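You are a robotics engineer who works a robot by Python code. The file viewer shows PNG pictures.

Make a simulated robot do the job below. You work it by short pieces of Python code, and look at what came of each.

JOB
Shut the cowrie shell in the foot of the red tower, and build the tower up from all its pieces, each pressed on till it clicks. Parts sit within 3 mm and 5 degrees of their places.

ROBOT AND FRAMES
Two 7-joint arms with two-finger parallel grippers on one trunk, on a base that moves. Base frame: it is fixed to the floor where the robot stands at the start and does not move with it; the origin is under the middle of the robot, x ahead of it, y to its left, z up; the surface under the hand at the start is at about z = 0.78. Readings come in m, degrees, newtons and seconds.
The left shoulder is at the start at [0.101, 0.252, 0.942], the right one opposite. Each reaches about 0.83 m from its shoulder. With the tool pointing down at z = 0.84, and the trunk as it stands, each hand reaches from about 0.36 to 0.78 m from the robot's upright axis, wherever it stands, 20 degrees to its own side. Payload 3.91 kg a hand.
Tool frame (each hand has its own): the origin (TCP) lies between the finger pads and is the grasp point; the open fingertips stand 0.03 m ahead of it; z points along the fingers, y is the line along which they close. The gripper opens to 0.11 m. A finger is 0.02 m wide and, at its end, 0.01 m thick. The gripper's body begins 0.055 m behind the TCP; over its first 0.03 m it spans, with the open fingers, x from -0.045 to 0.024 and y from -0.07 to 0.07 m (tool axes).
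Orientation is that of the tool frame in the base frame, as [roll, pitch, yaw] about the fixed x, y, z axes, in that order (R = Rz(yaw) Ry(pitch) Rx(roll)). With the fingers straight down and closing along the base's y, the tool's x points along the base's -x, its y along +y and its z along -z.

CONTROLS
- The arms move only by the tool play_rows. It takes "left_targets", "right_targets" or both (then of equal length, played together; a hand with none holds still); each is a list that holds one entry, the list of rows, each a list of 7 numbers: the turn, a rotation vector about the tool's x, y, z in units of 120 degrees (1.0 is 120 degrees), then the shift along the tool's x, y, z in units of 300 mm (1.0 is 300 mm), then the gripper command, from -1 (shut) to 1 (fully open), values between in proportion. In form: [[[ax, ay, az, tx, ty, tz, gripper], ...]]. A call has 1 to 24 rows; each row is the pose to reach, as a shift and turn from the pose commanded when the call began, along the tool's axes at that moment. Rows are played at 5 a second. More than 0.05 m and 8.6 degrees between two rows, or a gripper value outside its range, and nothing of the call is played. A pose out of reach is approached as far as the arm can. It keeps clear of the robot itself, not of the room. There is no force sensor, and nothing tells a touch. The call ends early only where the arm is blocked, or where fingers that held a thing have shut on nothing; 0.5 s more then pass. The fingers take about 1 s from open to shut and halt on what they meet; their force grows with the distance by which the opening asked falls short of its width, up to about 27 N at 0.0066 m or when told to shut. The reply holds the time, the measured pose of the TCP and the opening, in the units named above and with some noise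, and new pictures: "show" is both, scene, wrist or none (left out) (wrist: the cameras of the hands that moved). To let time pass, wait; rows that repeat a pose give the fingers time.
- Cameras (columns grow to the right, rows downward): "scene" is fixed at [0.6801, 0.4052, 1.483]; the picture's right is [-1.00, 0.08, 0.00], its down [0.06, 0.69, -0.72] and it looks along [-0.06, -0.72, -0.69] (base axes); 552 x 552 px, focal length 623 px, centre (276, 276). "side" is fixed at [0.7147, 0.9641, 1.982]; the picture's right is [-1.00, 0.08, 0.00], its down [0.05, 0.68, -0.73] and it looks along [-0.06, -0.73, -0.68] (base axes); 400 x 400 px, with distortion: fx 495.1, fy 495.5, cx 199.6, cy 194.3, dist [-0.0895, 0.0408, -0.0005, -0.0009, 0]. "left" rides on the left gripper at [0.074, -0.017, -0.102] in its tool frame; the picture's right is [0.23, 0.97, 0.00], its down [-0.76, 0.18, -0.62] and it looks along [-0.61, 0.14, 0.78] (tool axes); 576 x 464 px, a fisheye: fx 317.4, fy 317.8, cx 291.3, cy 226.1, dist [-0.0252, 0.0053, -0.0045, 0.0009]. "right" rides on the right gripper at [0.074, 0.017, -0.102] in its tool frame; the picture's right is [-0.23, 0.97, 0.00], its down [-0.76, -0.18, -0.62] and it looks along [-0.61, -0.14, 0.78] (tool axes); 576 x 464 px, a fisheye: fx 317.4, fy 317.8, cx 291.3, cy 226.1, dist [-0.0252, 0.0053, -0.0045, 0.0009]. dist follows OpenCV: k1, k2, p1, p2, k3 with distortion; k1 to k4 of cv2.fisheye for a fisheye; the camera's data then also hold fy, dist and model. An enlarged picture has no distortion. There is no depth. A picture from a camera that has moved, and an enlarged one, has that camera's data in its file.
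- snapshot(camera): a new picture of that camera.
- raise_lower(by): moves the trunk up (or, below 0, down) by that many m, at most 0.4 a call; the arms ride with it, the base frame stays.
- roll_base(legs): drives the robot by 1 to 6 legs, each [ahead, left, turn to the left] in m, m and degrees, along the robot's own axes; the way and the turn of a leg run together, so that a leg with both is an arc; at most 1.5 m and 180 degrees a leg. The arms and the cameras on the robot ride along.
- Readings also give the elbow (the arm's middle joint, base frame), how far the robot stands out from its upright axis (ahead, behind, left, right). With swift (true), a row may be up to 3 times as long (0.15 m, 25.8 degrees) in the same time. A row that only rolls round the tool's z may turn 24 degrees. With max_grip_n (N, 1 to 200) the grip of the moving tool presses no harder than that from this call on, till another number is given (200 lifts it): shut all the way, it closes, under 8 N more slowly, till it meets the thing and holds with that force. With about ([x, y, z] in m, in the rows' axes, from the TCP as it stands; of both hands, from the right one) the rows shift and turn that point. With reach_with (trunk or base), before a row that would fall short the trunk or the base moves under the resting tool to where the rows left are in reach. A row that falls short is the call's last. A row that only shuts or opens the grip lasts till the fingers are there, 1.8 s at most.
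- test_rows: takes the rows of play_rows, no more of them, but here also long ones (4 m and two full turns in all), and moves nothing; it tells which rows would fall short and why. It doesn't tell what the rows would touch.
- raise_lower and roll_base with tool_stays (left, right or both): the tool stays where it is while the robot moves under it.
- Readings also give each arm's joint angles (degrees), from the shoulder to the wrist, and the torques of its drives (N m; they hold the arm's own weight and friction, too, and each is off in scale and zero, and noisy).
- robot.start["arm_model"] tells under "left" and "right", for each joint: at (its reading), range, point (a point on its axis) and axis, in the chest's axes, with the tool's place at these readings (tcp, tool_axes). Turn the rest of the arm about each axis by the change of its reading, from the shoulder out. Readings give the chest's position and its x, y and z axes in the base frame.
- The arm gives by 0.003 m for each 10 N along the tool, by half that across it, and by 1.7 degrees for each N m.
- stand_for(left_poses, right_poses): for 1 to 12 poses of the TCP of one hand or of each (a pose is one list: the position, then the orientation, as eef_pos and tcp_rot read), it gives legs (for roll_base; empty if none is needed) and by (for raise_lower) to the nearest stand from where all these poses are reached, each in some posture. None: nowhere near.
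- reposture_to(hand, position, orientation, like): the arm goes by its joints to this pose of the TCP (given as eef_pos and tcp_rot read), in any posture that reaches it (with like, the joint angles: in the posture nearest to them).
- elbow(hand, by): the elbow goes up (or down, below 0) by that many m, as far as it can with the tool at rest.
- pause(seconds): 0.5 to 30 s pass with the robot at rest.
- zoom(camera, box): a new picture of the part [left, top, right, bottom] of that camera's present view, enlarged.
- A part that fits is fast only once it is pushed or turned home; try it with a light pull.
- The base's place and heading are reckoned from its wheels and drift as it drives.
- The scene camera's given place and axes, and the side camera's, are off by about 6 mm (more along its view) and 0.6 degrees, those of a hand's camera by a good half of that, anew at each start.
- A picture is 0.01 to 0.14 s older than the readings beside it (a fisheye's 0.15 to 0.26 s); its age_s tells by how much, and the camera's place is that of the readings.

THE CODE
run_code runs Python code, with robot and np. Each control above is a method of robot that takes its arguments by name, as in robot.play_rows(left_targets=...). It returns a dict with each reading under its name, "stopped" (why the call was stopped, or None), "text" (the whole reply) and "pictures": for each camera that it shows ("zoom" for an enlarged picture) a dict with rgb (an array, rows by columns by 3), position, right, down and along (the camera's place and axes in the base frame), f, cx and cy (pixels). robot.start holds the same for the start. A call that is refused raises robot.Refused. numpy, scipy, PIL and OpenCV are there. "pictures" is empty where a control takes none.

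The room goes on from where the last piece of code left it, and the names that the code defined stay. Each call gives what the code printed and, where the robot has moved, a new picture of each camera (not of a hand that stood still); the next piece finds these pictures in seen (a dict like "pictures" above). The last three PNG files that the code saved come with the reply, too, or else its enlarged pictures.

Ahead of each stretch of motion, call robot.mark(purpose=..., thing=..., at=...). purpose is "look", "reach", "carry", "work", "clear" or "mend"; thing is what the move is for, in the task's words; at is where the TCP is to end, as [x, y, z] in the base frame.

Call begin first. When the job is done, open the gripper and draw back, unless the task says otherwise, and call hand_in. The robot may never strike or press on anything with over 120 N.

Request:
begin()

```text
The code runs in /workdir/runs/start0.
clock: 0.0
left_eef_pos: [0.5638, 0.1197, 1.099]
left_tcp_rot: [-180.0, -0.1, -179.9]
left_grip_width: 0.1099
left_joint angles: [167.4, 13.5, -93.4, 55.4, 119.2, -115.2, 47.3]
left_joint torques: [19.18, 2.95, 4.26, -2.67, -0.05, 0.24, -0.08]
left_elbow: [0.3621, 0.2994, 1.1466]
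right_eef_pos: [0.4334, -0.3529, 1.1061]
right_tcp_rot: [-179.9, 0.1, -180.0]
right_grip_width: 0.1098
right_joint angles: [27.8, 135.4, 40.2, 89.8, 136.9, -107.4, 28.6]
right_joint torques: [7.32, 8.56, 7.97, -4.28, -0.04, -0.02, -0.03]
right_elbow: [0.171, -0.4699, 1.1811]
trunk travel left (down, up): [-0.201, 0.313]
robot x, y, heading: [-0.0003, 0.0041, 0.2]
stands out: [0.617, 0.324, 0.371, 0.552]
chest position: [0.0851, -0.0003, 0.9542]
chest axes: [[0.7781, 0.0, -0.6281], [0.0, 1.0, 0.0], [0.6281, 0.0, 0.7781]]
at 0 s; pictures: scene, right, left, side
```

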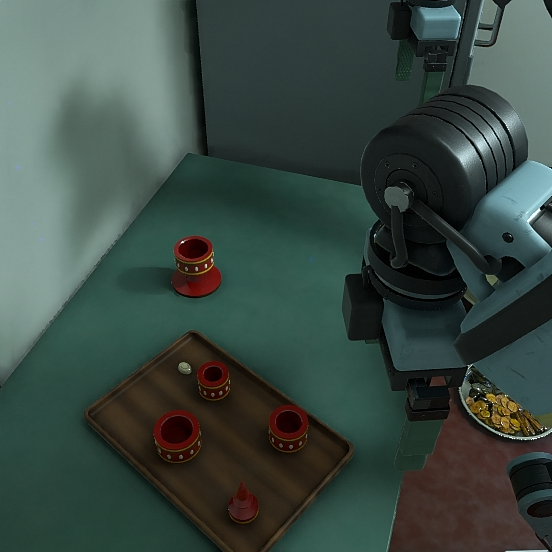

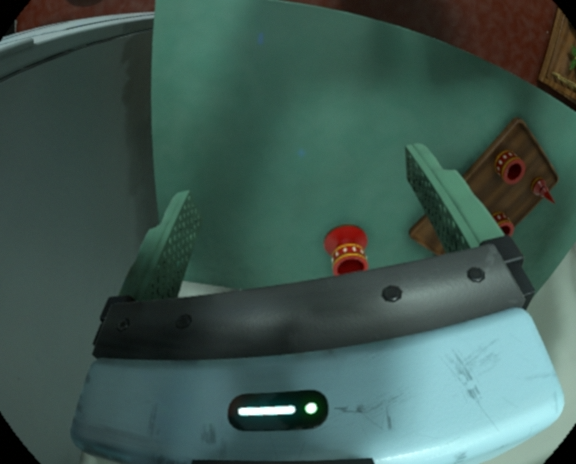

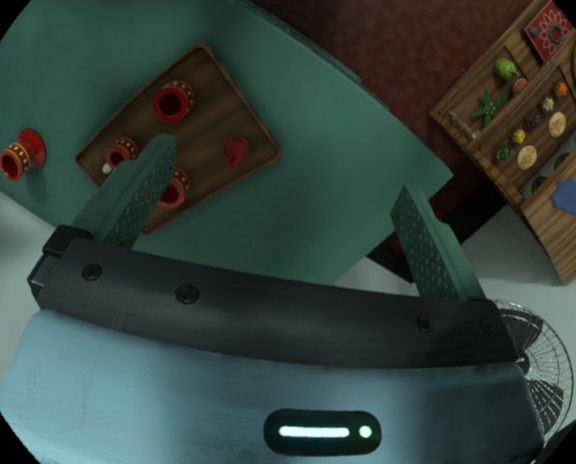

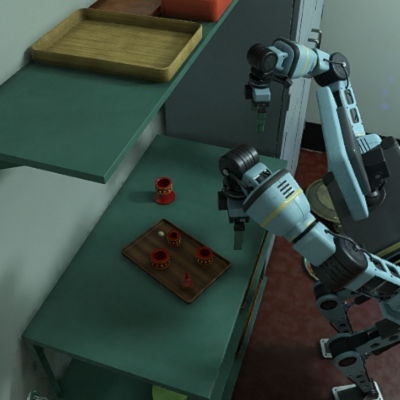

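```python
from PIL import Image
import cv2
print(robot.start.keys())
print(robot.start['arm_model'])
for k,p in robot.start['pictures'].items():
    print(k,{a:(b if a!='rgb' else b.shape) for a,b in p.items()})
Z={}
Z['foot']=robot.zoom(camera='scene',box=[150,220,242,312])['pictures']['zoom']
Z['tray1']=robot.zoom(camera='scene',box=[160,340,252,432])['pictures']['zoom']
Z['tray']=robot.zoom(camera='scene',box=[135,340,335,540])['pictures']['zoom']
print({a:(b if a!='rgb' else b.shape) for a,b in Z['foot'].items()})
```

```text
dict_keys(['stopped', 'text', 'clock', 'left_eef_pos', 'left_tcp_rot', 'left_grip_width', 'left_joint angles', 'left_joint torques', 'left_elbow', 'right_eef_pos', 'right_tcp_rot', 'right_grip_width', 'right_joint angles', 'right_joint torques', 'right_elbow', 'trunk travel left (down, up)', 'robot x, y, heading', 'stands out', 'chest position', 'chest axes', 'pictures', 'arm_model'])
{'left': {'at': [167.41, 13.55, -93.43, 55.36, 119.21, -115.17, 47.31], 'range': [[-66.0, 170.0], [-23.0, 147.0], [-147.0, 147.0], [2.0, 144.0], [-164.0, 164.0], [-115.0, 115.0], [-172.0, 172.0]], 'point': [[0.02, 0.182, 0.0], [0.02, 0.252, 0.0], [0.0412, 0.2754, 0.0947], [0.0938, 0.3008, 0.3222], [0.1179, 0.2578, 0.4124], [0.1618, 0.1188, 0.562], [0.1964, 0.1188, 0.5192]], 'axis': [[0.0, -1.0, 0.0], [-0.9759, 0.0, 0.218], [-0.212, -0.2342, -0.9488], [0.9711, 0.0581, -0.2313], [-0.2105, 0.6652, -0.7164], [-0.5719, -0.6781, -0.4617], [-0.6281, 0.0, 0.7781]], 'slides': [False, False, False, False, False, False, False], 'tcp': [0.2812, 0.1188, 0.4142], 'tool_axes': [[-0.7781, 0.0, -0.6281], [0.0, 1.0, 0.0], [0.6281, 0.0, -0.7781]]}, 'right': {'at': [27.81, 135.4, 40.17, 89.76, 136.93, -107.43, 28.58], 'range': [[-66.0, 170.0], [-23.0, 147.0], [-147.0, 147.0], [2.0, 144.0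], [-164.0, 164.0], [-115.0, 115.0], [-172.0, 172.0]], 'point': [[0.02, -0.182, 0.0], [0.02, -0.252, 0.0], [-0.0132, -0.3221, 0.0629], [-0.0766, -0.4719, 0.2323], [-0.0411, -0.4482, 0.3258], [0.0557, -0.3528, 0.4845], [0.0903, -0.3529, 0.4417]], 'axis': [[0.0, -1.0, 0.0], [-0.8845, 0.0, -0.4665], [-0.3321, -0.7022, 0.6298], [-0.8209, 0.544, 0.1736], [0.4631, 0.4563, 0.7598], [0.3716, -0.8783, 0.301], [0.6289, -0.0004, -0.7775]], 'slides': [False, False, False, False, False, False, False], 'tcp': [0.1752, -0.3529, 0.3368], 'tool_axes': [[-0.7775, 0.0002, -0.6289], [0.0004, 1.0, -0.0002], [0.6289, -0.0004, -0.7775]]}}
scene {'position': array([0.6801, 0.4052, 1.483 ]), 'right': array([-0.9966,  0.0818,  0.    ]), 'down': array([ 0.0566,  0.6893, -0.7223]), 'along': array([-0.0591, -0.7199, -0.6916]), 'f': 622.6, 'cx': 276.0, 'cy': 276.0, 'age_s': 0.112, 'rgb': (552, 552, 3)}
right {'position': array([ 0.3585, -0.3376,  1.2086]), 'right': array([ 2.278e-01,  9.737e-01, -3.000e-04]), 'down': array([ 0.7611, -0.1778,  0.6238]), 'along': array([ 0.6073, -0.1423, -0.7816]), 'f': 317.4, 'cx': 291.3, 'cy': 226.1, 'fy': 317.8, 'dist': array([-0.0252,  0.0053, -0.0045,  0.0009]), 'model': 'fisheye', 'age_s': 0.223, 'rgb': (464, 576, 3)}
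left {'position': array([0.4902, 0.1013, 1.2026]), 'right': array([-0.2278,  0.9737,  0.    ]), 'down': array([0.7622, 0.1783, 0.6223]), 'along': array([ 0.6059,  0.1418, -0.7828]), 'f': 317.4, 'cx': 291.3, 'cy': 226.1, 'fy': 317.8, 'dist': array([-0.0252,  0.0053, -0.0045,  0.0009]), 'model': 'fisheye', 'age_s': 0.212, 'rgb': (464, 576, 3)}
side {'position': array([0.7147, 0.9641, 1.982 ]), 'right': array([-0.9971,  0.0756,  0.    ]), 'down': array([ 0.0514,  0.6785, -0.7328]), 'along': array([-0.0554, -0.7307, -0.6804]), 'f': 495.1, 'cx': 199.6, 'cy': 194.3, 'fy': 495.5, 'dist': array([-0.0895,  0.0408, -0.0005, -0.0009,  0.    ]), 'model': 'radial', 'age_s': 0.074, 'rgb': (400, 400, 3)}
{'position': array([0.6801, 0.4052, 1.483 ]), 'right': array([-0.9966,  0.0818,  0.    ]), 'down': array([ 0.0566,  0.6893, -0.7223]), 'along': array([-0.0591, -0.7199, -0.6916]), 'f': 3735.5, 'cx': 756.0, 'cy': 336.0, 'age_s': 0.112, 'rgb': (552, 552, 3)}
at 0 s; pictures: 002_zoom.png, 003_zoom.png, 004_zoom.png
```

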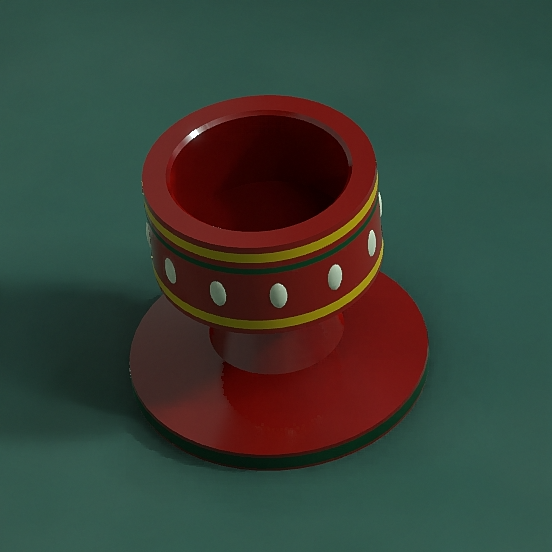

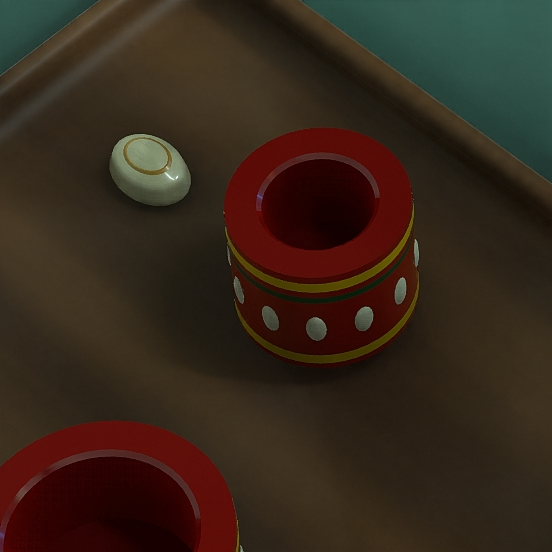

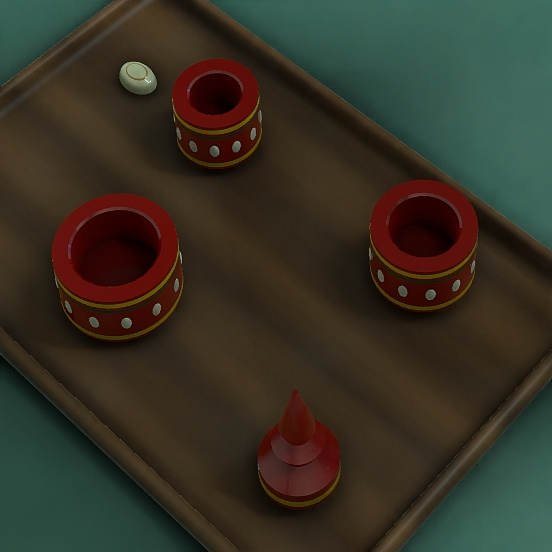

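```python
Z['big']=robot.zoom(camera='scene',box=[132,390,224,482])['pictures']['zoom']
Z['mid']=robot.zoom(camera='scene',box=[242,384,334,476])['pictures']['zoom']
Z['spire']=robot.zoom(camera='scene',box=[197,455,289,547])['pictures']['zoom']
```

```text
at 0 s; pictures: 005_zoom.png, 006_zoom.png, 007_zoom.png
```

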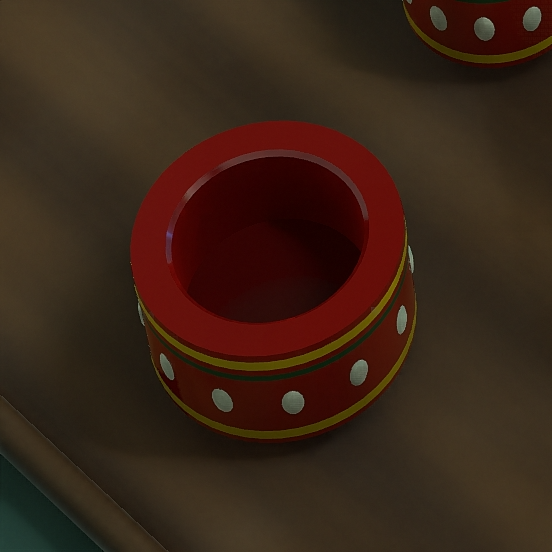

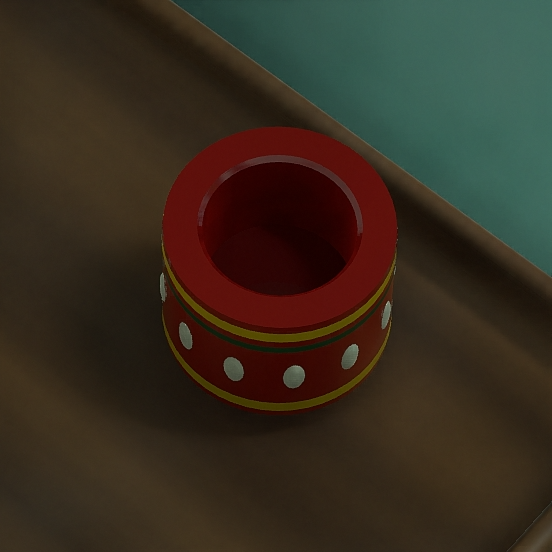

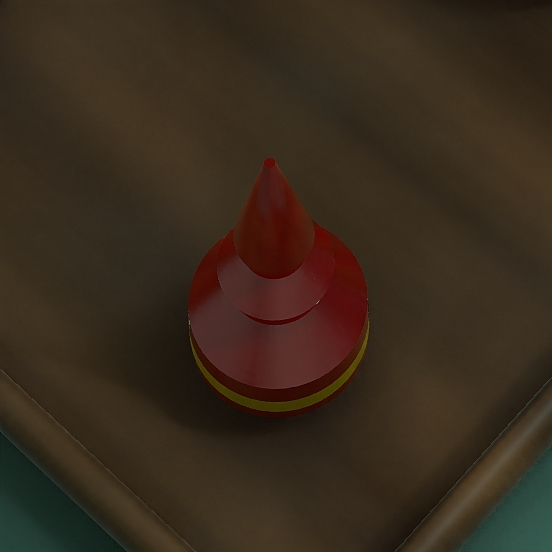

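```python
Z['sfoot']=robot.zoom(camera='side',box=[131,158,197,224])['pictures']['zoom']
Z['stray']=robot.zoom(camera='side',box=[140,215,220,295])['pictures']['zoom']
Z['ltray']=robot.zoom(camera='left',box=[90,60,270,220])['pictures']['zoom']
```

```text
at 0 s; pictures: 008_zoom.png, 009_zoom.png, 010_zoom.png
```

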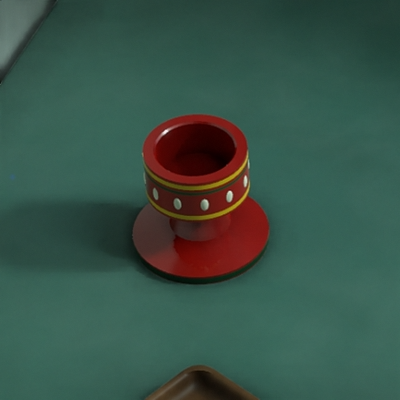

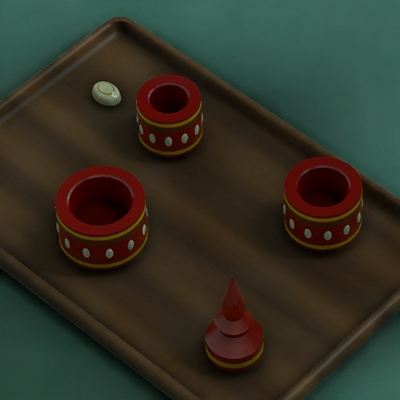

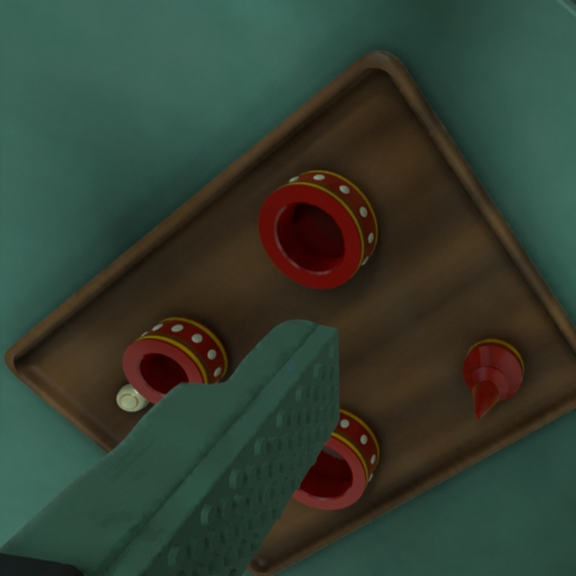

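```python
Z['rfoot']=robot.zoom(camera='right',box=[305,205,391,291])['pictures']['zoom']
Z['rtray']=robot.zoom(camera='right',box=[470,135,570,245])['pictures']['zoom']
Z['lfoot']=robot.zoom(camera='left',box=[0,115,80,195])['pictures']['zoom']
for k in ['rfoot','rtray','lfoot','ltray','sfoot']:
    print(k,{a:(b if a!='rgb' else b.shape) for a,b in Z[k].items()})
```

```text
rfoot {'position': array([ 0.3585, -0.3376,  1.2086]), 'right': array([ 2.278e-01,  9.737e-01, -3.000e-04]), 'down': array([ 0.7611, -0.1778,  0.6238]), 'along': array([ 0.6073, -0.1423, -0.7816]), 'f': 2002.0, 'cx': -87.0, 'cy': 141.1, 'age_s': 0.223, 'rgb': (576, 576, 3)}
rtray {'position': array([ 0.3585, -0.3376,  1.2086]), 'right': array([ 2.278e-01,  9.737e-01, -3.000e-04]), 'down': array([ 0.7611, -0.1778,  0.6238]), 'along': array([ 0.6073, -0.1423, -0.7816]), 'f': 856.1, 'cx': -546.4, 'cy': 434.9, 'age_s': 0.223, 'rgb': (576, 576, 3)}
lfoot {'position': array([0.4902, 0.1013, 1.2026]), 'right': array([-0.2278,  0.9737,  0.    ]), 'down': array([0.7622, 0.1783, 0.6223]), 'along': array([ 0.6059,  0.1418, -0.7828]), 'f': 854.4, 'cx': 1259.8, 'cy': 577.9, 'age_s': 0.212, 'rgb': (576, 576, 3)}
ltray {'position': array([0.4902, 0.1013, 1.2026]), 'right': array([-0.2278,  0.9737,  0.    ]), 'down': array([0.7622, 0.1783, 0.6223]), 'along': array([ 0.6059,  0.1418, -0.7828]), 'f': 733.0, 'cx': 624.9, 'cy': 552.4, 'age_s': 0.212, 'rgb': (576, 576, 3)}
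sfoot {'position': array([0.7147, 0.9641, 1.982 ]), 'right': array([-0.9971,  0.0756,  0.    ]), 'down': array([ 0.0514,  0.6785, -0.7328]), 'along': array([-0.0554, -0.7307, -0.6804]), 'f': 2995.8, 'cx': 415.5, 'cy': 219.9, 'age_s': 0.074, 'rgb': (400, 400, 3)}
at 0 s; pictures: 011_zoom.png, 012_zoom.png, 013_zoom.png
```

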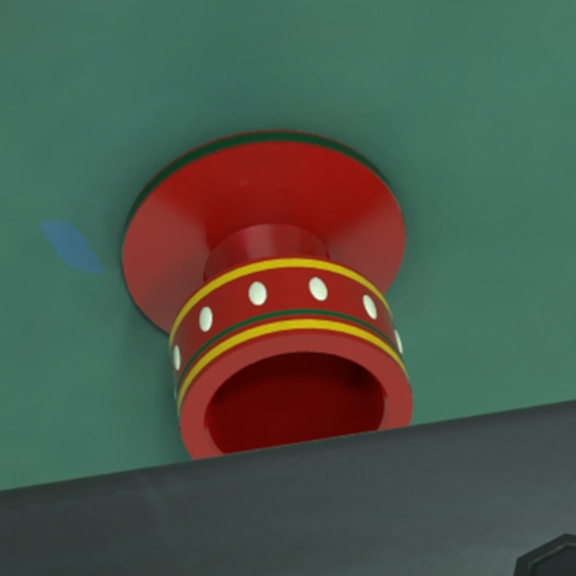

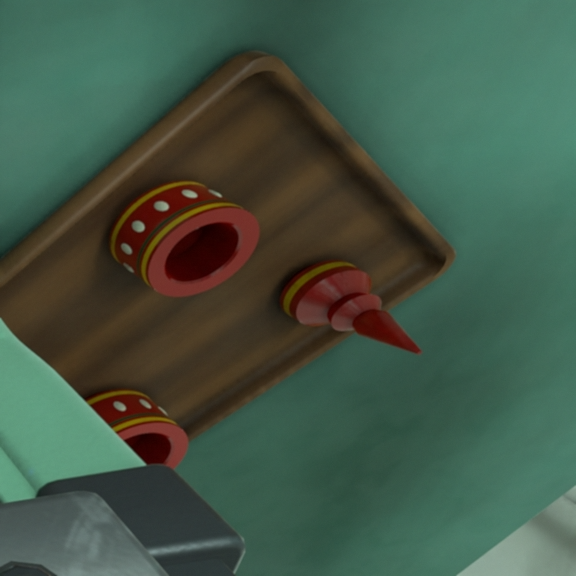

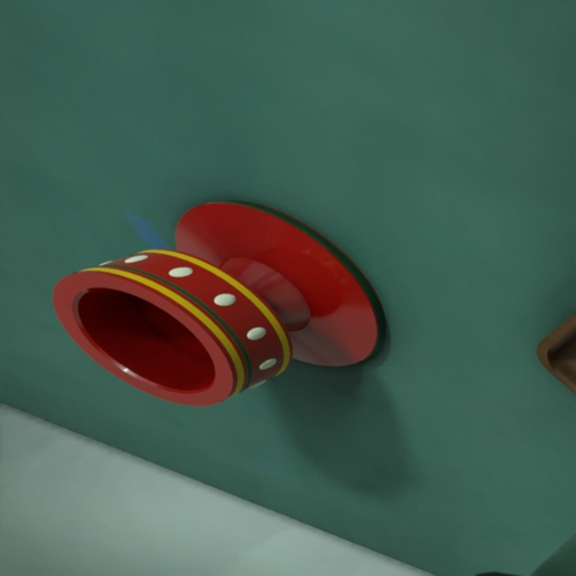

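```python
from scipy.optimize import least_squares
from scipy.spatial.transform import Rotation as Rot
def camR(p):
    R=np.stack([p['right'],p['down'],p['along']],1)
    u,s,vt=np.linalg.svd(R); return u@vt
def ray(p,u,v):
    if p.get('model')=='fisheye':
        K=np.array([[p['f'],0,p['cx']],[0,p['fy'],p['cy']],[0,0,1]])
        x,y=cv2.fisheye.undistortPoints(np.array([[[u,v]]],float),K,np.array(p['dist']))[0,0]
    elif p.get('model')=='radial':
        K=np.array([[p['f'],0,p['cx']],[0,p['fy'],p['cy']],[0,0,1]])
        x,y=cv2.undistortPoints(np.array([[[u,v]]],float),K,np.array(p['dist']))[0,0]
    else:
        x,y=(u-p['cx'])/p['f'],(v-p['cy'])/p['f']
    d=camR(p)@np.array([x,y,1.]); return np.array(p['position']),d/np.linalg.norm(d)
def proj(p,X):
    X=np.atleast_2d(X); c=(X-p['position'])@camR(p)
    if p.get('model')=='fisheye':
        r=np.hypot(c[:,0],c[:,1]); th=np.arctan2(r,c[:,2]); k=p['dist']
        td=th*(1+k[0]*th**2+k[1]*th**4+k[2]*th**6+k[3]*th**8)
        return np.stack([p['cx']+p['f']*td*c[:,0]/r,p['cy']+p['fy']*td*c[:,1]/r],1)
    x,y=c[:,0]/c[:,2],c[:,1]/c[:,2]
    if p.get('model')=='radial':
        k1,k2,p1,p2,k3=p['dist']; r2=x*x+y*y; g=1+k1*r2+k2*r2**2
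        x,y=x*g+2*p1*x*y+p2*(r2+2*x*x),y*g+p1*(r2+2*y*y)+2*p2*x*y
    return np.stack([p['cx']+p['f']*x,p['cy']+p.get('fy',p['f'])*y],1)
def tri(obs):
    A=np.zeros((3,3));b=np.zeros(3);rs=[ray(*o) for o in obs]
    for o,d in rs:
        M=np.eye(3)-np.outer(d,d);A+=M;b+=M@o
    X=np.linalg.solve(A,b)
    return X,[round(1000*np.linalg.norm(np.cross(X-o,d)),1) for o,d in rs]
def onz(p,u,v,z):
    o,d=ray(p,u,v);return o+d*(z-o[2])/d[2]
np.set_printoptions(precision=4,suppress=True)
print('foot top',tri([(Z['foot'],259,171),(Z['sfoot'],195,149),(Z['lfoot'],145,339),(Z['rfoot'],295,412)]))
print('foot base',tri([(Z['foot'],279,358),(Z['sfoot'],201,233),(Z['lfoot'],277,285),(Z['rfoot'],264,247)]))
print('mid top',tri([(Z['mid'],280,227),(Z['stray'],323,187),(Z['ltray'],310,237),(Z['rtray'],204,252)]))
print('spire tip',tri([(Z['spire'],270,162),(Z['stray'],233,278),(Z['ltray'],477,418),(Z['rtray'],420,351)]))
print('small top',tri([(Z['tray1'],319,202),(Z['stray'],169,98),(Z['ltray'],163,374)]))
print('big top',tri([(Z['big'],268,238),(Z['stray'],101,200),(Z['ltray'],318,470)]))
print('shell',tri([(Z['tray1'],150,170),(Z['stray'],106,93),(Z['ltray'],133,397)]))
```

```text
foot top (array([ 0.7453, -0.3276,  0.849 ]), [np.float64(3.2), np.float64(4.5), np.float64(4.7), np.float64(1.3)])
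foot base (array([ 0.7455, -0.3269,  0.7843]), [np.float64(4.1), np.float64(5.1), np.float64(6.3), np.float64(1.9)])
mid top (array([ 0.6273, -0.0231,  0.8223]), [np.float64(2.2), np.float64(4.1), np.float64(3.6), np.float64(2.6)])
spire tip (array([0.6878, 0.0698, 0.855 ]), [np.float64(1.8), np.float64(4.0), np.float64(2.4), np.float64(1.4)])
small top (array([ 0.7195, -0.1068,  0.819 ]), [np.float64(2.2), np.float64(4.2), np.float64(3.2)])
big top (array([ 0.7645, -0.0245,  0.8195]), [np.float64(2.5), np.float64(4.2), np.float64(2.9)])
shell (array([ 0.7607, -0.1459,  0.7848]), [np.float64(2.5), np.float64(4.2), np.float64(3.4)])
at 0 s; pictures: none, as the robot has not moved
```

```python
def bright(a,g=0.55): return (255*(a/255.)**g).astype(np.uint8)
def crop(p,box,s=2,g=0.55):
    im=Image.fromarray(bright(p['rgb'],g)).crop(box); return im.resize((int(im.width*s),int(im.height*s)),Image.BICUBIC)
crop(Z['foot'],(100,70,460,490),2.4).save('a.png')
crop(Z['big'],(100,100,460,470),2.6).save('b.png')
crop(Z['spire'],(150,130,420,450),3).save('c.png')
```

```text
at 0 s; pictures: a.png, b.png, c.png
```

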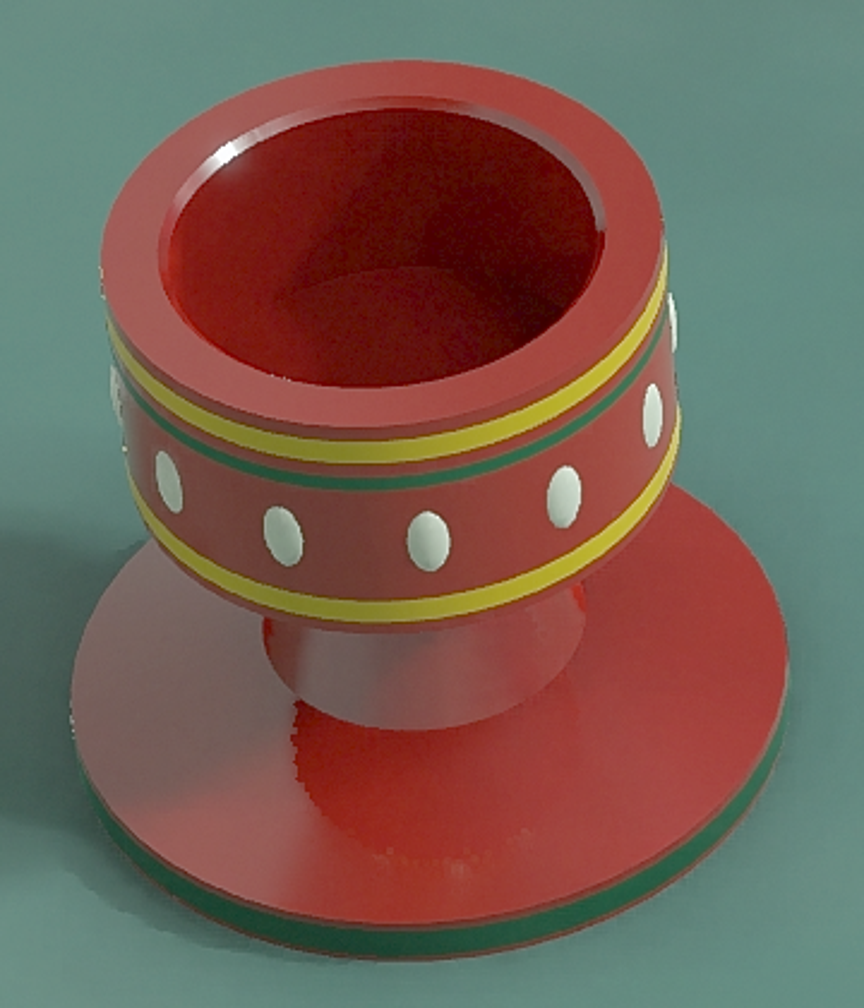

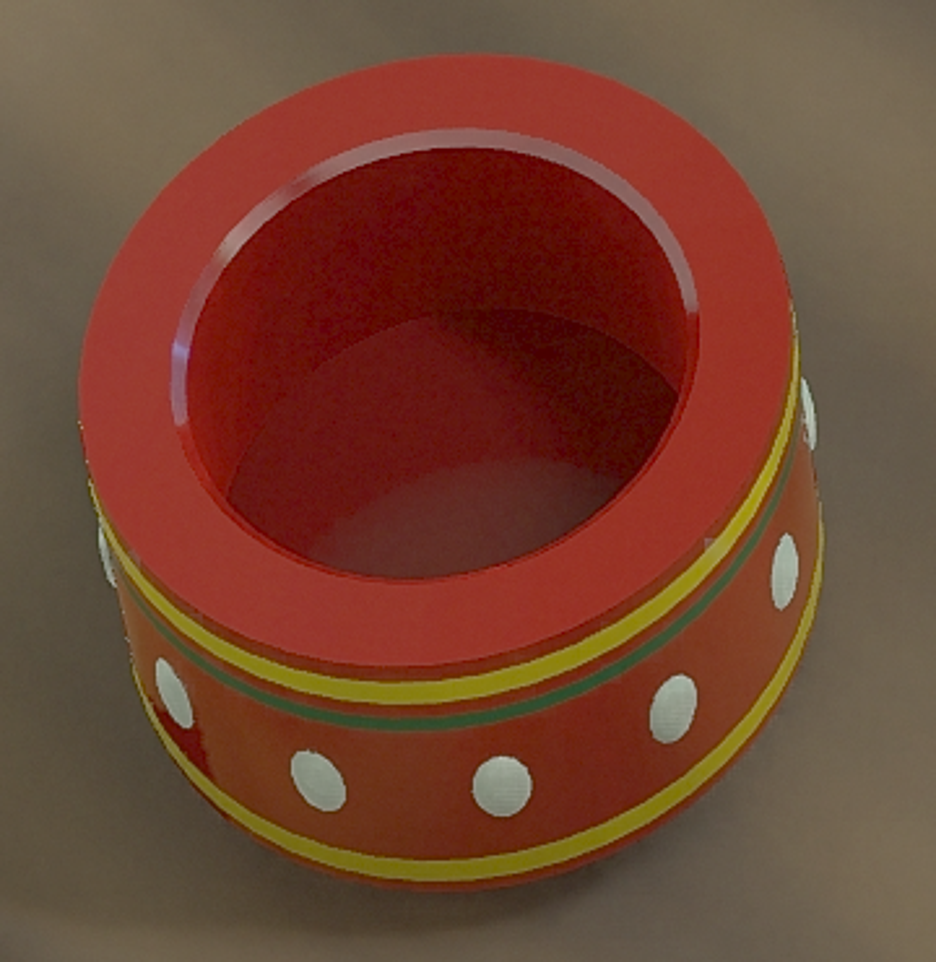

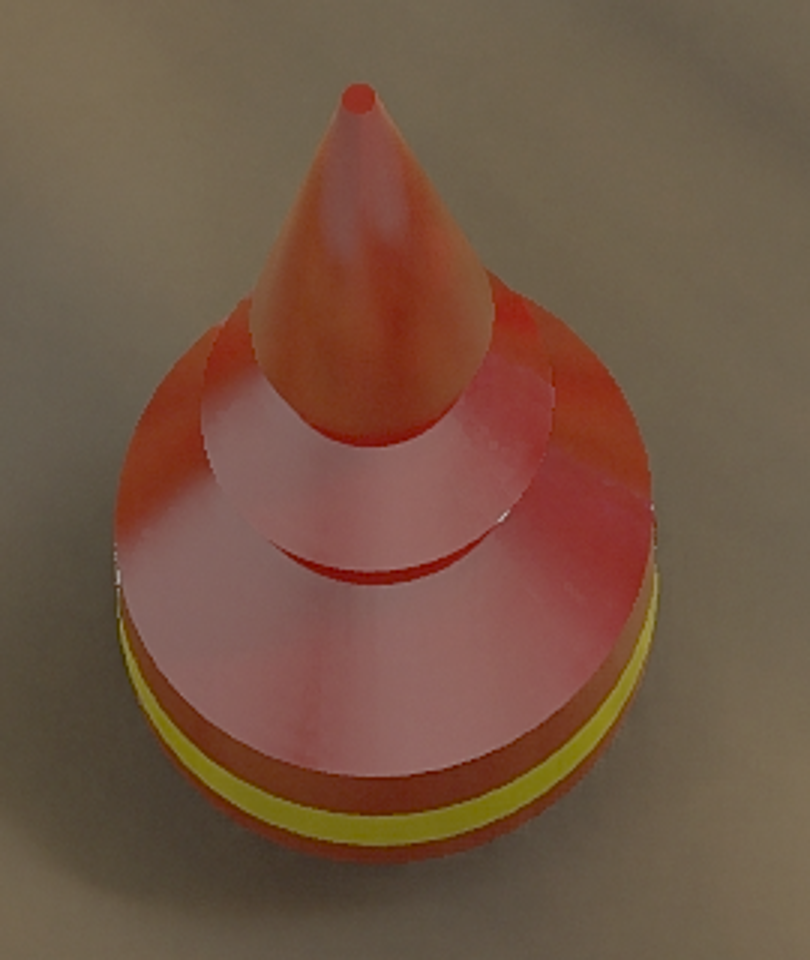

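```python
from scipy.ndimage import map_coordinates, gaussian_filter, gaussian_filter1d
def circ(c,r,ang,R=None):
    P=np.stack([r*np.cos(ang),r*np.sin(ang),0*ang],1)
    if R is not None: P=P@R.T
    return P+np.array(c)
def chan(p,kind):
    key='_'+kind
    if key not in p:
        a=gaussian_filter(p['rgb'].astype(float),(0.8,0.8,0)); R,G,B=a[...,0],a[...,1],a[...,2]
        if kind=='yellow': p[key]=(np.minimum(R,G)-B)
        elif kind=='red': p[key]=(R-G)
        elif kind=='lum': p[key]=R+G+B
    return p[key]
def meas(p,c,r,ang,kind,w=6,shift=(0,0),R=None,thr=1.5):
    P=proj(p,circ(c,r,ang,R))+shift; P2=proj(p,circ(c,r,ang+1e-3,R))+shift
    t=P2-P; t/=np.linalg.norm(t,axis=1)[:,None]; n=np.stack([t[:,1],-t[:,0]],1)
    cc=proj(p,np.array(c))[0]+shift; n*=np.sign(((P-cc)*n).sum(1))[:,None]
    s=np.arange(-w,w+.01,.25); out=[]
    H,W=p['rgb'].shape[:2]
    for q,m in zip(P,n):
        pts=q+s[:,None]*m
        if pts.min()<2 or pts[:,0].max()>W-3 or pts[:,1].max()>H-3: continue
        ck={'yellow':'yellow','redout':'red','darkin':'lum'}[kind]
        v=map_coordinates(chan(p,ck),[pts[:,1]-.5,pts[:,0]-.5],order=1)
        if kind=='yellow':
            i=v.argmax()
            if v[i]<35: continue
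            h=(v[i]+max(v.min(),0))/2; a=i;b=i
            while a>0 and v[a]>h:a-=1
            while b<len(v)-1 and v[b]>h:b+=1
            if a==0 or b==len(v)-1: continue
            ww=np.clip(v[a:b+1]-h,0,None); out.append(q+m*(s[a:b+1]*ww).sum()/ww.sum())
        else:
            g=gaussian_filter1d(v,2,order=1)*4*(-1 if kind=='redout' else 1); i=g.argmax()
            if g[i]<thr*3 or i<2 or i>len(s)-3: continue
            out.append(q+m*s[i])
    return np.array(out).reshape(-1,2)
def cres(p,pts,c,r,R=None):
    # px distance of pts to projected circle
    ang=np.linspace(0,2*np.pi,181)[:-1]; P=proj(p,circ(c,r,ang,R))
    i=((pts[:,None]-P[None])**2).sum(2).argmin(1); a=ang[i]
    for _ in range(2):
        P=proj(p,circ(c,r,a,R)); t=(proj(p,circ(c,r,a+1e-4,R))-P)/1e-4
        a=a+((pts-P)*t).sum(1)/(t*t).sum(1)
    P=proj(p,circ(c,r,a,R)); t/=np.linalg.norm(t,axis=1)[:,None]
    return (pts-P)[:,0]*t[:,1]-(pts-P)[:,1]*t[:,0]
# rough radii
for k,c,wd,wi in [('foot',[.7453,-.3276,.849],236,186),('big',[.7645,-.0245,.8195],275,203),('mid',[.6273,-.0231,.8223],236,166),('tray1',[.7195,-.1068,.819],190,123),('spire',[.6878,.0698,.80],180,0)]:
    p=Z[k]; d=(np.array(c)-p['position'])@p['along']; print(k,wd*d/p['f'],wi*d/p['f'])
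def hz(p,u,v,c,r):
    o,d=ray(p,u,v); e=o[:2]-c[:2]; A=d[:2]@d[:2];B=2*e@d[:2];C=e@e-r*r
    t=(-B-np.sqrt(B*B-4*A*C))/2/A; return (o+t*d)[2]-c[2]
for k,uv,z,r,pts in [('foot',(259,171),.849,.0307,[(259,258),(262,325)]),('big',(268,238),.82,.028,[(260,366),(268,434)]),('mid',(280,227),.822,.0243,[(280,338),(280,406)]),('tray1',(319,202),.819,.021,[(319,287),(322,358)])]:
    c=onz(Z[k],*uv,z); print(k,c,[hz(Z[k],*q,c,r) for q in pts])
```

```text
foot 0.06078721906036675 0.04790857095435685
big 0.05618742798822112 0.04147653775130505
mid 0.04854528971222059 0.03414626310266364
tray1 0.04198680374782493 0.02718093084727614
spire 0.03437429907642886 0.0
foot [ 0.7483 -0.3264  0.849 ] [np.float64(-0.0023027741881490593), np.float64(-0.02550703208854377)]
big [ 0.7669 -0.0238  0.82  ] [np.float64(-0.0020819835146421717), np.float64(-0.02828302656174353)]
mid [ 0.6293 -0.0223  0.822 ] [np.float64(-0.002560015582675046), np.float64(-0.028529141424234905)]
tray1 [ 0.7217 -0.1063  0.819 ] [np.float64(-0.0026065721593883096), np.float64(-0.028919424978285257)]
at 0 s; pictures: none, as the robot has not moved
```

```python
Z['lmid']=robot.zoom(camera='left',box=[135,62,215,142])['pictures']['zoom']
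Z['lsmall']=robot.zoom(camera='left',box=[85,120,165,200])['pictures']['zoom']
Z['lbig']=robot.zoom(camera='left',box=[150,120,260,230])['pictures']['zoom']
P0={'foot':dict(c=np.array([.7453,-.3276,.849]),r=.0305,d1=-.003,d2=-.026,ri=.0238),
'big':dict(c=np.array([.7645,-.0245,.8195]),r=.0278,d1=-.003,d2=-.029,ri=.0205),
'mid':dict(c=np.array([.6273,-.0231,.8223]),r=.0243,d1=-.003,d2=-.029,ri=.017),
'small':dict(c=np.array([.7195,-.1068,.819]),r=.0208,d1=-.003,d2=-.029,ri=.0135)}
init=[('foot','foot',(259,171)),('sfoot','foot',(195,149)),('lfoot','foot',(145,339)),('rfoot','foot',(295,412)),
('mid','mid',(280,227)),('stray','mid',(323,187)),('lmid','mid',None),('rtray','mid',(204,252)),
('tray1','small',(319,202)),('stray','small',(169,98)),('lsmall','small',None),
('big','big',(268,238)),('stray','big',(101,200)),('lbig','big',None)]
lt={'mid':(310,237),'small':(163,374),'big':(318,470)}
def piece_obs(p,m,c,iters=3,R=None,w0=8):
    c=np.array(c,float); m=dict(m); up=np.array([0,0,1.]) if R is None else R[:,2]
    for it in range(iters):
        v=p['position']-c
        if R is not None: v=R.T@v
        a0=np.arctan2(v[1],v[0]); near=a0+np.radians(np.linspace(-68,68,41)); far=a0+np.radians(np.linspace(100,260,49))
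        w=w0 if it==0 else max(5,w0*.8)
        o={'y1':meas(p,c+up*m['d1'],m['r'],near,'yellow',w+2,R=R),'y2':meas(p,c+up*m['d2'],m['r'],near,'yellow',w+2,R=R),'top':meas(p,c,m['r'],far,'redout',w,R=R),
           'in':meas(p,c,m['ri'],near,'darkin',w,R=R)}
        def f(x):
            cc=c+x[:3]; r=[x[:3]*50,x[3:]*300]
            for k,dz,rr in [('y1',m['d1']+x[3],m['r']),('y2',m['d2']+x[4],m['r']),('top',0,m['r']),('in',0,m['ri']+x[5])]:
                if len(o[k]): r.append(cres(p,o[k],cc+up*dz,rr,R))
            return np.concatenate(r)
        s=least_squares(f,np.zeros(6),loss='cauchy',f_scale=.7,x_scale=1e-3); x=s.x
        c=c+x[:3]; m['d1']+=x[3]; m['d2']+=x[4]; m['ri']+=x[5]
    for k,dz,rr in [('y1',m['d1'],m['r']),('y2',m['d2'],m['r']),('top',0,m['r']),('in',0,m['ri'])]:
        if len(o[k]): o[k]=o[k][np.abs(cres(p,o[k],c+up*dz,rr,R))<1.6]
    return o,c,m
def draw(p,o):
    im=bright(p['rgb'],.7).copy()
    for k in o:
        for q in o[k]: cv2.circle(im,(int(q[0]),int(q[1])),1,(0,255,255),-1)
    return cv2.resize(im,(400,400),interpolation=cv2.INTER_AREA)
OBS=[];ims=[]
for zk,pk,uv in init:
    p=Z[zk]; m=P0[pk]
    c=onz(p,*uv,m['c'][2]) if uv else onz(Z['ltray'],*lt[pk],m['c'][2])
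    o,c,mm=piece_obs(p,m,c); OBS.append((zk,pk,o)); ims.append(draw(p,o))
    print(zk,pk,c,{k:len(v) for k,v in o.items()},np.array([mm['d1'],mm['d2'],mm['ri']]))
ims+= [ims[0]*0]*2
Image.fromarray(np.vstack([np.hstack(ims[i:i+4]) for i in (0,4)])).save('a.png')
Image.fromarray(np.vstack([np.hstack(ims[i:i+4]) for i in (8,12)])).save('b.png')
```

```text
foot foot [ 0.7494 -0.3385  0.8387] {'y1': 41, 'y2': 41, 'top': 49, 'in': 41} [-0.0035 -0.0269  0.024 ]
sfoot foot [ 0.7438 -0.3459  0.8276] {'y1': 40, 'y2': 40, 'top': 49, 'in': 41} [-0.0034 -0.0267  0.0238]
lfoot foot [ 0.7487 -0.3376  0.8468] {'y1': 41, 'y2': 41, 'top': 49, 'in': 41} [-0.0037 -0.0271  0.0241]
rfoot foot [ 0.7578 -0.3273  0.841 ] {'y1': 41, 'y2': 41, 'top': 7, 'in': 41} [-0.0035 -0.0268  0.024 ]
mid mid [ 0.6291 -0.0249  0.8185] {'y1': 41, 'y2': 41, 'top': 49, 'in': 34} [-0.0034 -0.0298  0.0166]
stray mid [ 0.624  -0.0245  0.8165] {'y1': 41, 'y2': 37, 'top': 49, 'in': 41} [-0.0032 -0.0293  0.0163]
lmid mid [ 0.6262 -0.0258  0.8248] {'y1': 40, 'y2': 38, 'top': 49, 'in': 29} [-0.0034 -0.0296  0.0164]
rtray mid [ 0.6342 -0.0185  0.8186] {'y1': 41, 'y2': 41, 'top': 49, 'in': 41} [-0.0039 -0.03    0.0169]
tray1 small [ 0.7219 -0.1065  0.8186] {'y1': 41, 'y2': 41, 'top': 49, 'in': 38} [-0.0034 -0.0297  0.013 ]
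stray small [ 0.7163 -0.1095  0.8119] {'y1': 41, 'y2': 30, 'top': 49, 'in': 41} [-0.0034 -0.0296  0.0129]
lsmall small [ 0.7198 -0.1075  0.8241] {'y1': 36, 'y2': 41, 'top': 32, 'in': 37} [-0.0036 -0.0299  0.0134]
big big [ 0.7671 -0.0243  0.8199] {'y1': 41, 'y2': 41, 'top': 49, 'in': 34} [-0.0035 -0.0298  0.0201]
stray big [ 0.7614 -0.0257  0.8143] {'y1': 41, 'y2': 35, 'top': 49, 'in': 41} [-0.0033 -0.0295  0.0199]
lbig big [ 0.7621 -0.0243  0.8276] {'y1': 23, 'y2': 24, 'top': 28, 'in': 24} [-0.0031 -0.0291  0.0203]
at 0 s; pictures: a.png, b.png
```

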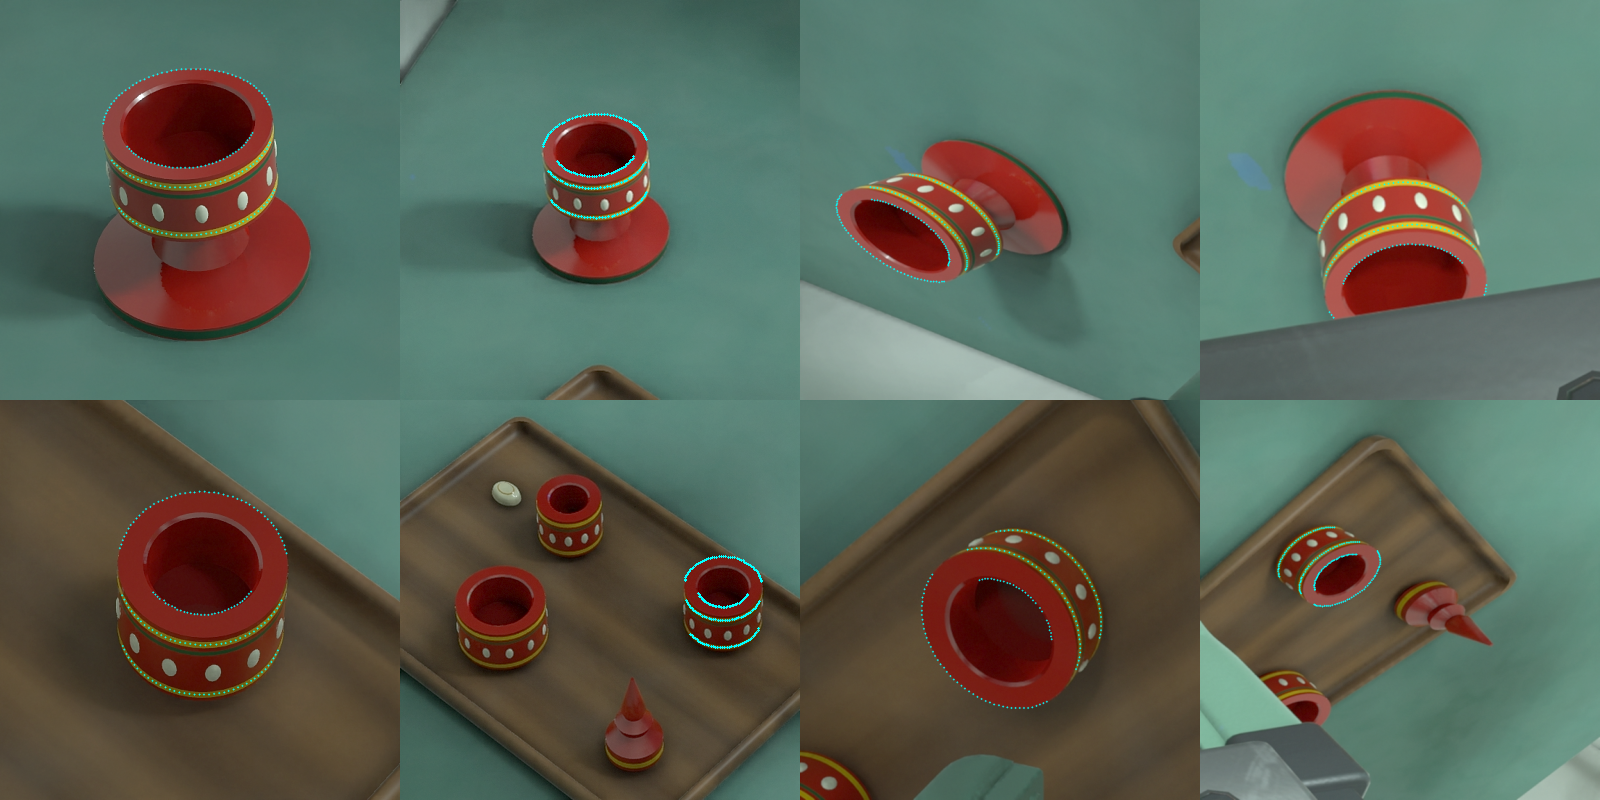

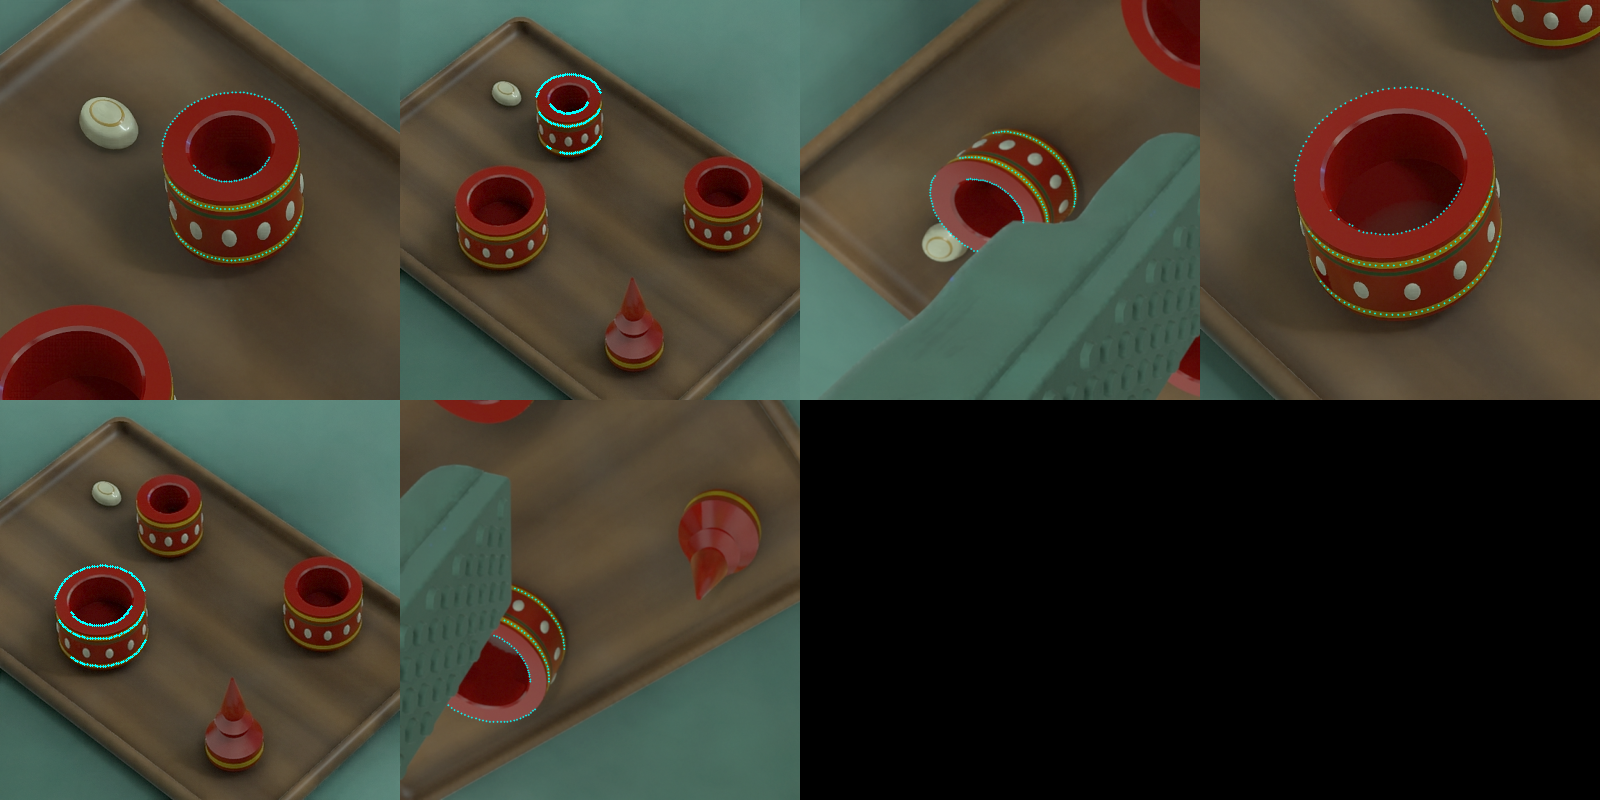

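```python
def camname(zk): return {'s':'side','l':'left','r':'right'}.get(zk[0],'scene') if zk not in('spire',) else 'scene'
for zk in Z: Z[zk]['cam']=camname(zk)
CAMS=['scene','side','left','right']; CAL={c:np.zeros(6) for c in CAMS}
def cor(p,d=None):
    d=CAL[p['cam']] if d is None else d
    q=dict(p); R=camR(p); q['position']=np.array(p['position'])+R@d[:3]; R=R@Rot.from_rotvec(d[3:]).as_matrix()
    q['right'],q['down'],q['along']=R.T; return q
PK=['foot','big','mid','small']
PTS={'tip':[('spire',269.7,162.8),('stray',233.3,278),('ltray',477,418),('rtray',420,351)]}
PT0={'tip':np.array([.6878,.0698,.855])}
def bundle(extra=None):
    names=list(PTS)
    x0=np.concatenate([np.concatenate([CAL[c] for c in CAMS])]+[np.r_[P0[k]['c'],P0[k]['r'],P0[k]['d1'],P0[k]['d2'],P0[k]['ri'],P0[k].get('ry',P0[k]['r'])] for k in PK]+[PT0[n] for n in names])
    def f(x):
        cal={c:x[6*i:6*i+6] for i,c in enumerate(CAMS)}; r=[]
        for c in CAMS:
            s=1 if c in('scene','side') else .55
            r.append(cal[c]/(s*np.r_[.004,.004,.006,[np.radians(.4)]*3]))
        cp={}
        for zk,pk,o in OBS:
            if zk not in cp: cp[zk]=cor(Z[zk],cal[Z[zk]['cam']])
            p=cp[zk]; y=x[24+8*PK.index(pk):][:8]
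            for k,dz,rr in [('y1',y[4],y[7]),('y2',y[5],y[7]),('top',0,y[3]),('in',0,y[6])]:
                if len(o[k]): r.append(cres(p,o[k][::2],y[:3]+[0,0,dz],rr)/(3 if k=='in' else 1.5))
        for j,n in enumerate(names):
            for zk,u,v in PTS[n]:
                r.append((proj(cor(Z[zk],cal[Z[zk]['cam']]),x[56+3*j:59+3*j])[0]-[u,v])/1.0)
        if extra: r.append(extra(cal,x))
        return np.concatenate(r)
    s=least_squares(f,x0,x_scale=1e-3,max_nfev=15); x=s.x
    sd=np.sqrt(np.diag(np.linalg.inv(s.jac.T@s.jac)))
    for i,c in enumerate(CAMS): CAL[c]=x[6*i:6*i+6]; print(c,1000*CAL[c][:3],np.degrees(CAL[c][3:]))
    for i,k in enumerate(PK):
        y=x[24+8*i:][:8]; P0[k].update(c=y[:3],r=y[3],d1=y[4],d2=y[5],ri=y[6],ry=y[7]); print(k,y,1000*sd[24+8*i:][:3])
    for j,n in enumerate(names): PT0[n]=x[56+3*j:59+3*j]; print(n,PT0[n])
    print('rms',np.sqrt(np.mean(s.fun**2)),'cost',s.cost)
bundle()
for i in range(4):
    r=robot.snapshot(camera='right'); print(list(r.keys()) if i==0 else '',r.get('right_eef_pos'),r['pictures']['right']['position'],r['pictures']['right']['along'])
```

```text
scene [-1.2472  0.6787  1.4209] [ 0.1984  0.1071 -0.3762]
side [ 1.5036 -1.1411  1.3879] [ 0.1247 -0.2065 -0.0189]
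left [0.2397 0.6153 4.0979] [-0.0094  0.0816 -0.0427]
right [-0.5542 -0.2861 -3.9595] [ 0.0677 -0.1175  0.0663]
foot [ 0.7478 -0.3285  0.8499  0.0299 -0.0036 -0.0265  0.0238  0.03  ] [2.4352 2.1335 2.9282]
big [ 0.7646 -0.0223  0.826   0.0274 -0.0035 -0.0295  0.0201  0.0276] [2.2111 1.7691 2.737 ]
mid [ 0.628  -0.0232  0.8258  0.024  -0.0035 -0.0294  0.0164  0.0241] [1.9588 1.6929 2.7196]
small [ 0.7201 -0.1034  0.8259  0.0205 -0.0035 -0.0295  0.0131  0.0206] [2.1665 1.769  2.7761]
tip [0.6879 0.0697 0.8579]
rms 0.1486020468612767 cost 12.796848348023747
['stopped', 'text', 'taken', 'pictures'] None [ 0.3585 -0.3376  1.2086] [ 0.6073 -0.1423 -0.7816]
 None [ 0.3585 -0.3376  1.2086] [ 0.6073 -0.1423 -0.7816]
 None [ 0.3585 -0.3376  1.2086] [ 0.6073 -0.1423 -0.7816]
 None [ 0.3585 -0.3376  1.2086] [ 0.6073 -0.1423 -0.7816]
at 0 s; pictures: none, as the robot has not moved
```

```python
S0={k:dict(v,cam=k) for k,v in robot.start['pictures'].items()}
Z['sroom']=dict(robot.zoom(camera='side',box=[0,0,400,400])['pictures']['zoom'],cam='side')
Z['sbase']=dict(robot.zoom(camera='side',box=[200,200,400,400])['pictures']['zoom'],cam='side')
crop(S0['side'],(0,0,400,400),2.5,.7).save('a.png')
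crop(Z['sbase'],(0,0,400,400),2,.6).save('b.png')
crop(S0['scene'],(0,0,552,552),2,.7).save('c.png')
for uv in [(189,153),(360,185),(0,388),(405,470),(388,550)]: print('scene',uv,onz(cor(S0['scene']),*uv,.778))
for uv in [(22,335),(211,398),(286,160),(157,135)]: print('side',uv,onz(cor(S0['side']),*uv,.778))
```

```text
scene (189, 153) [ 0.7692 -0.7135  0.778 ]
scene (360, 185) [ 0.4362 -0.5764  0.778 ]
scene (0, 388) [ 1.0148 -0.1374  0.778 ]
scene (405, 470) [0.4871 0.026  0.778 ]
scene (388, 550) [0.5286 0.1212 0.778 ]
side (22, 335) [1.1547 0.2006 0.778 ]
side (211, 398) [0.647  0.4148 0.778 ]
side (286, 160) [ 0.2721 -0.5069  0.778 ]
side (157, 135) [ 0.77   -0.7087  0.778 ]
at 0 s; pictures: a.png, b.png, c.png
```

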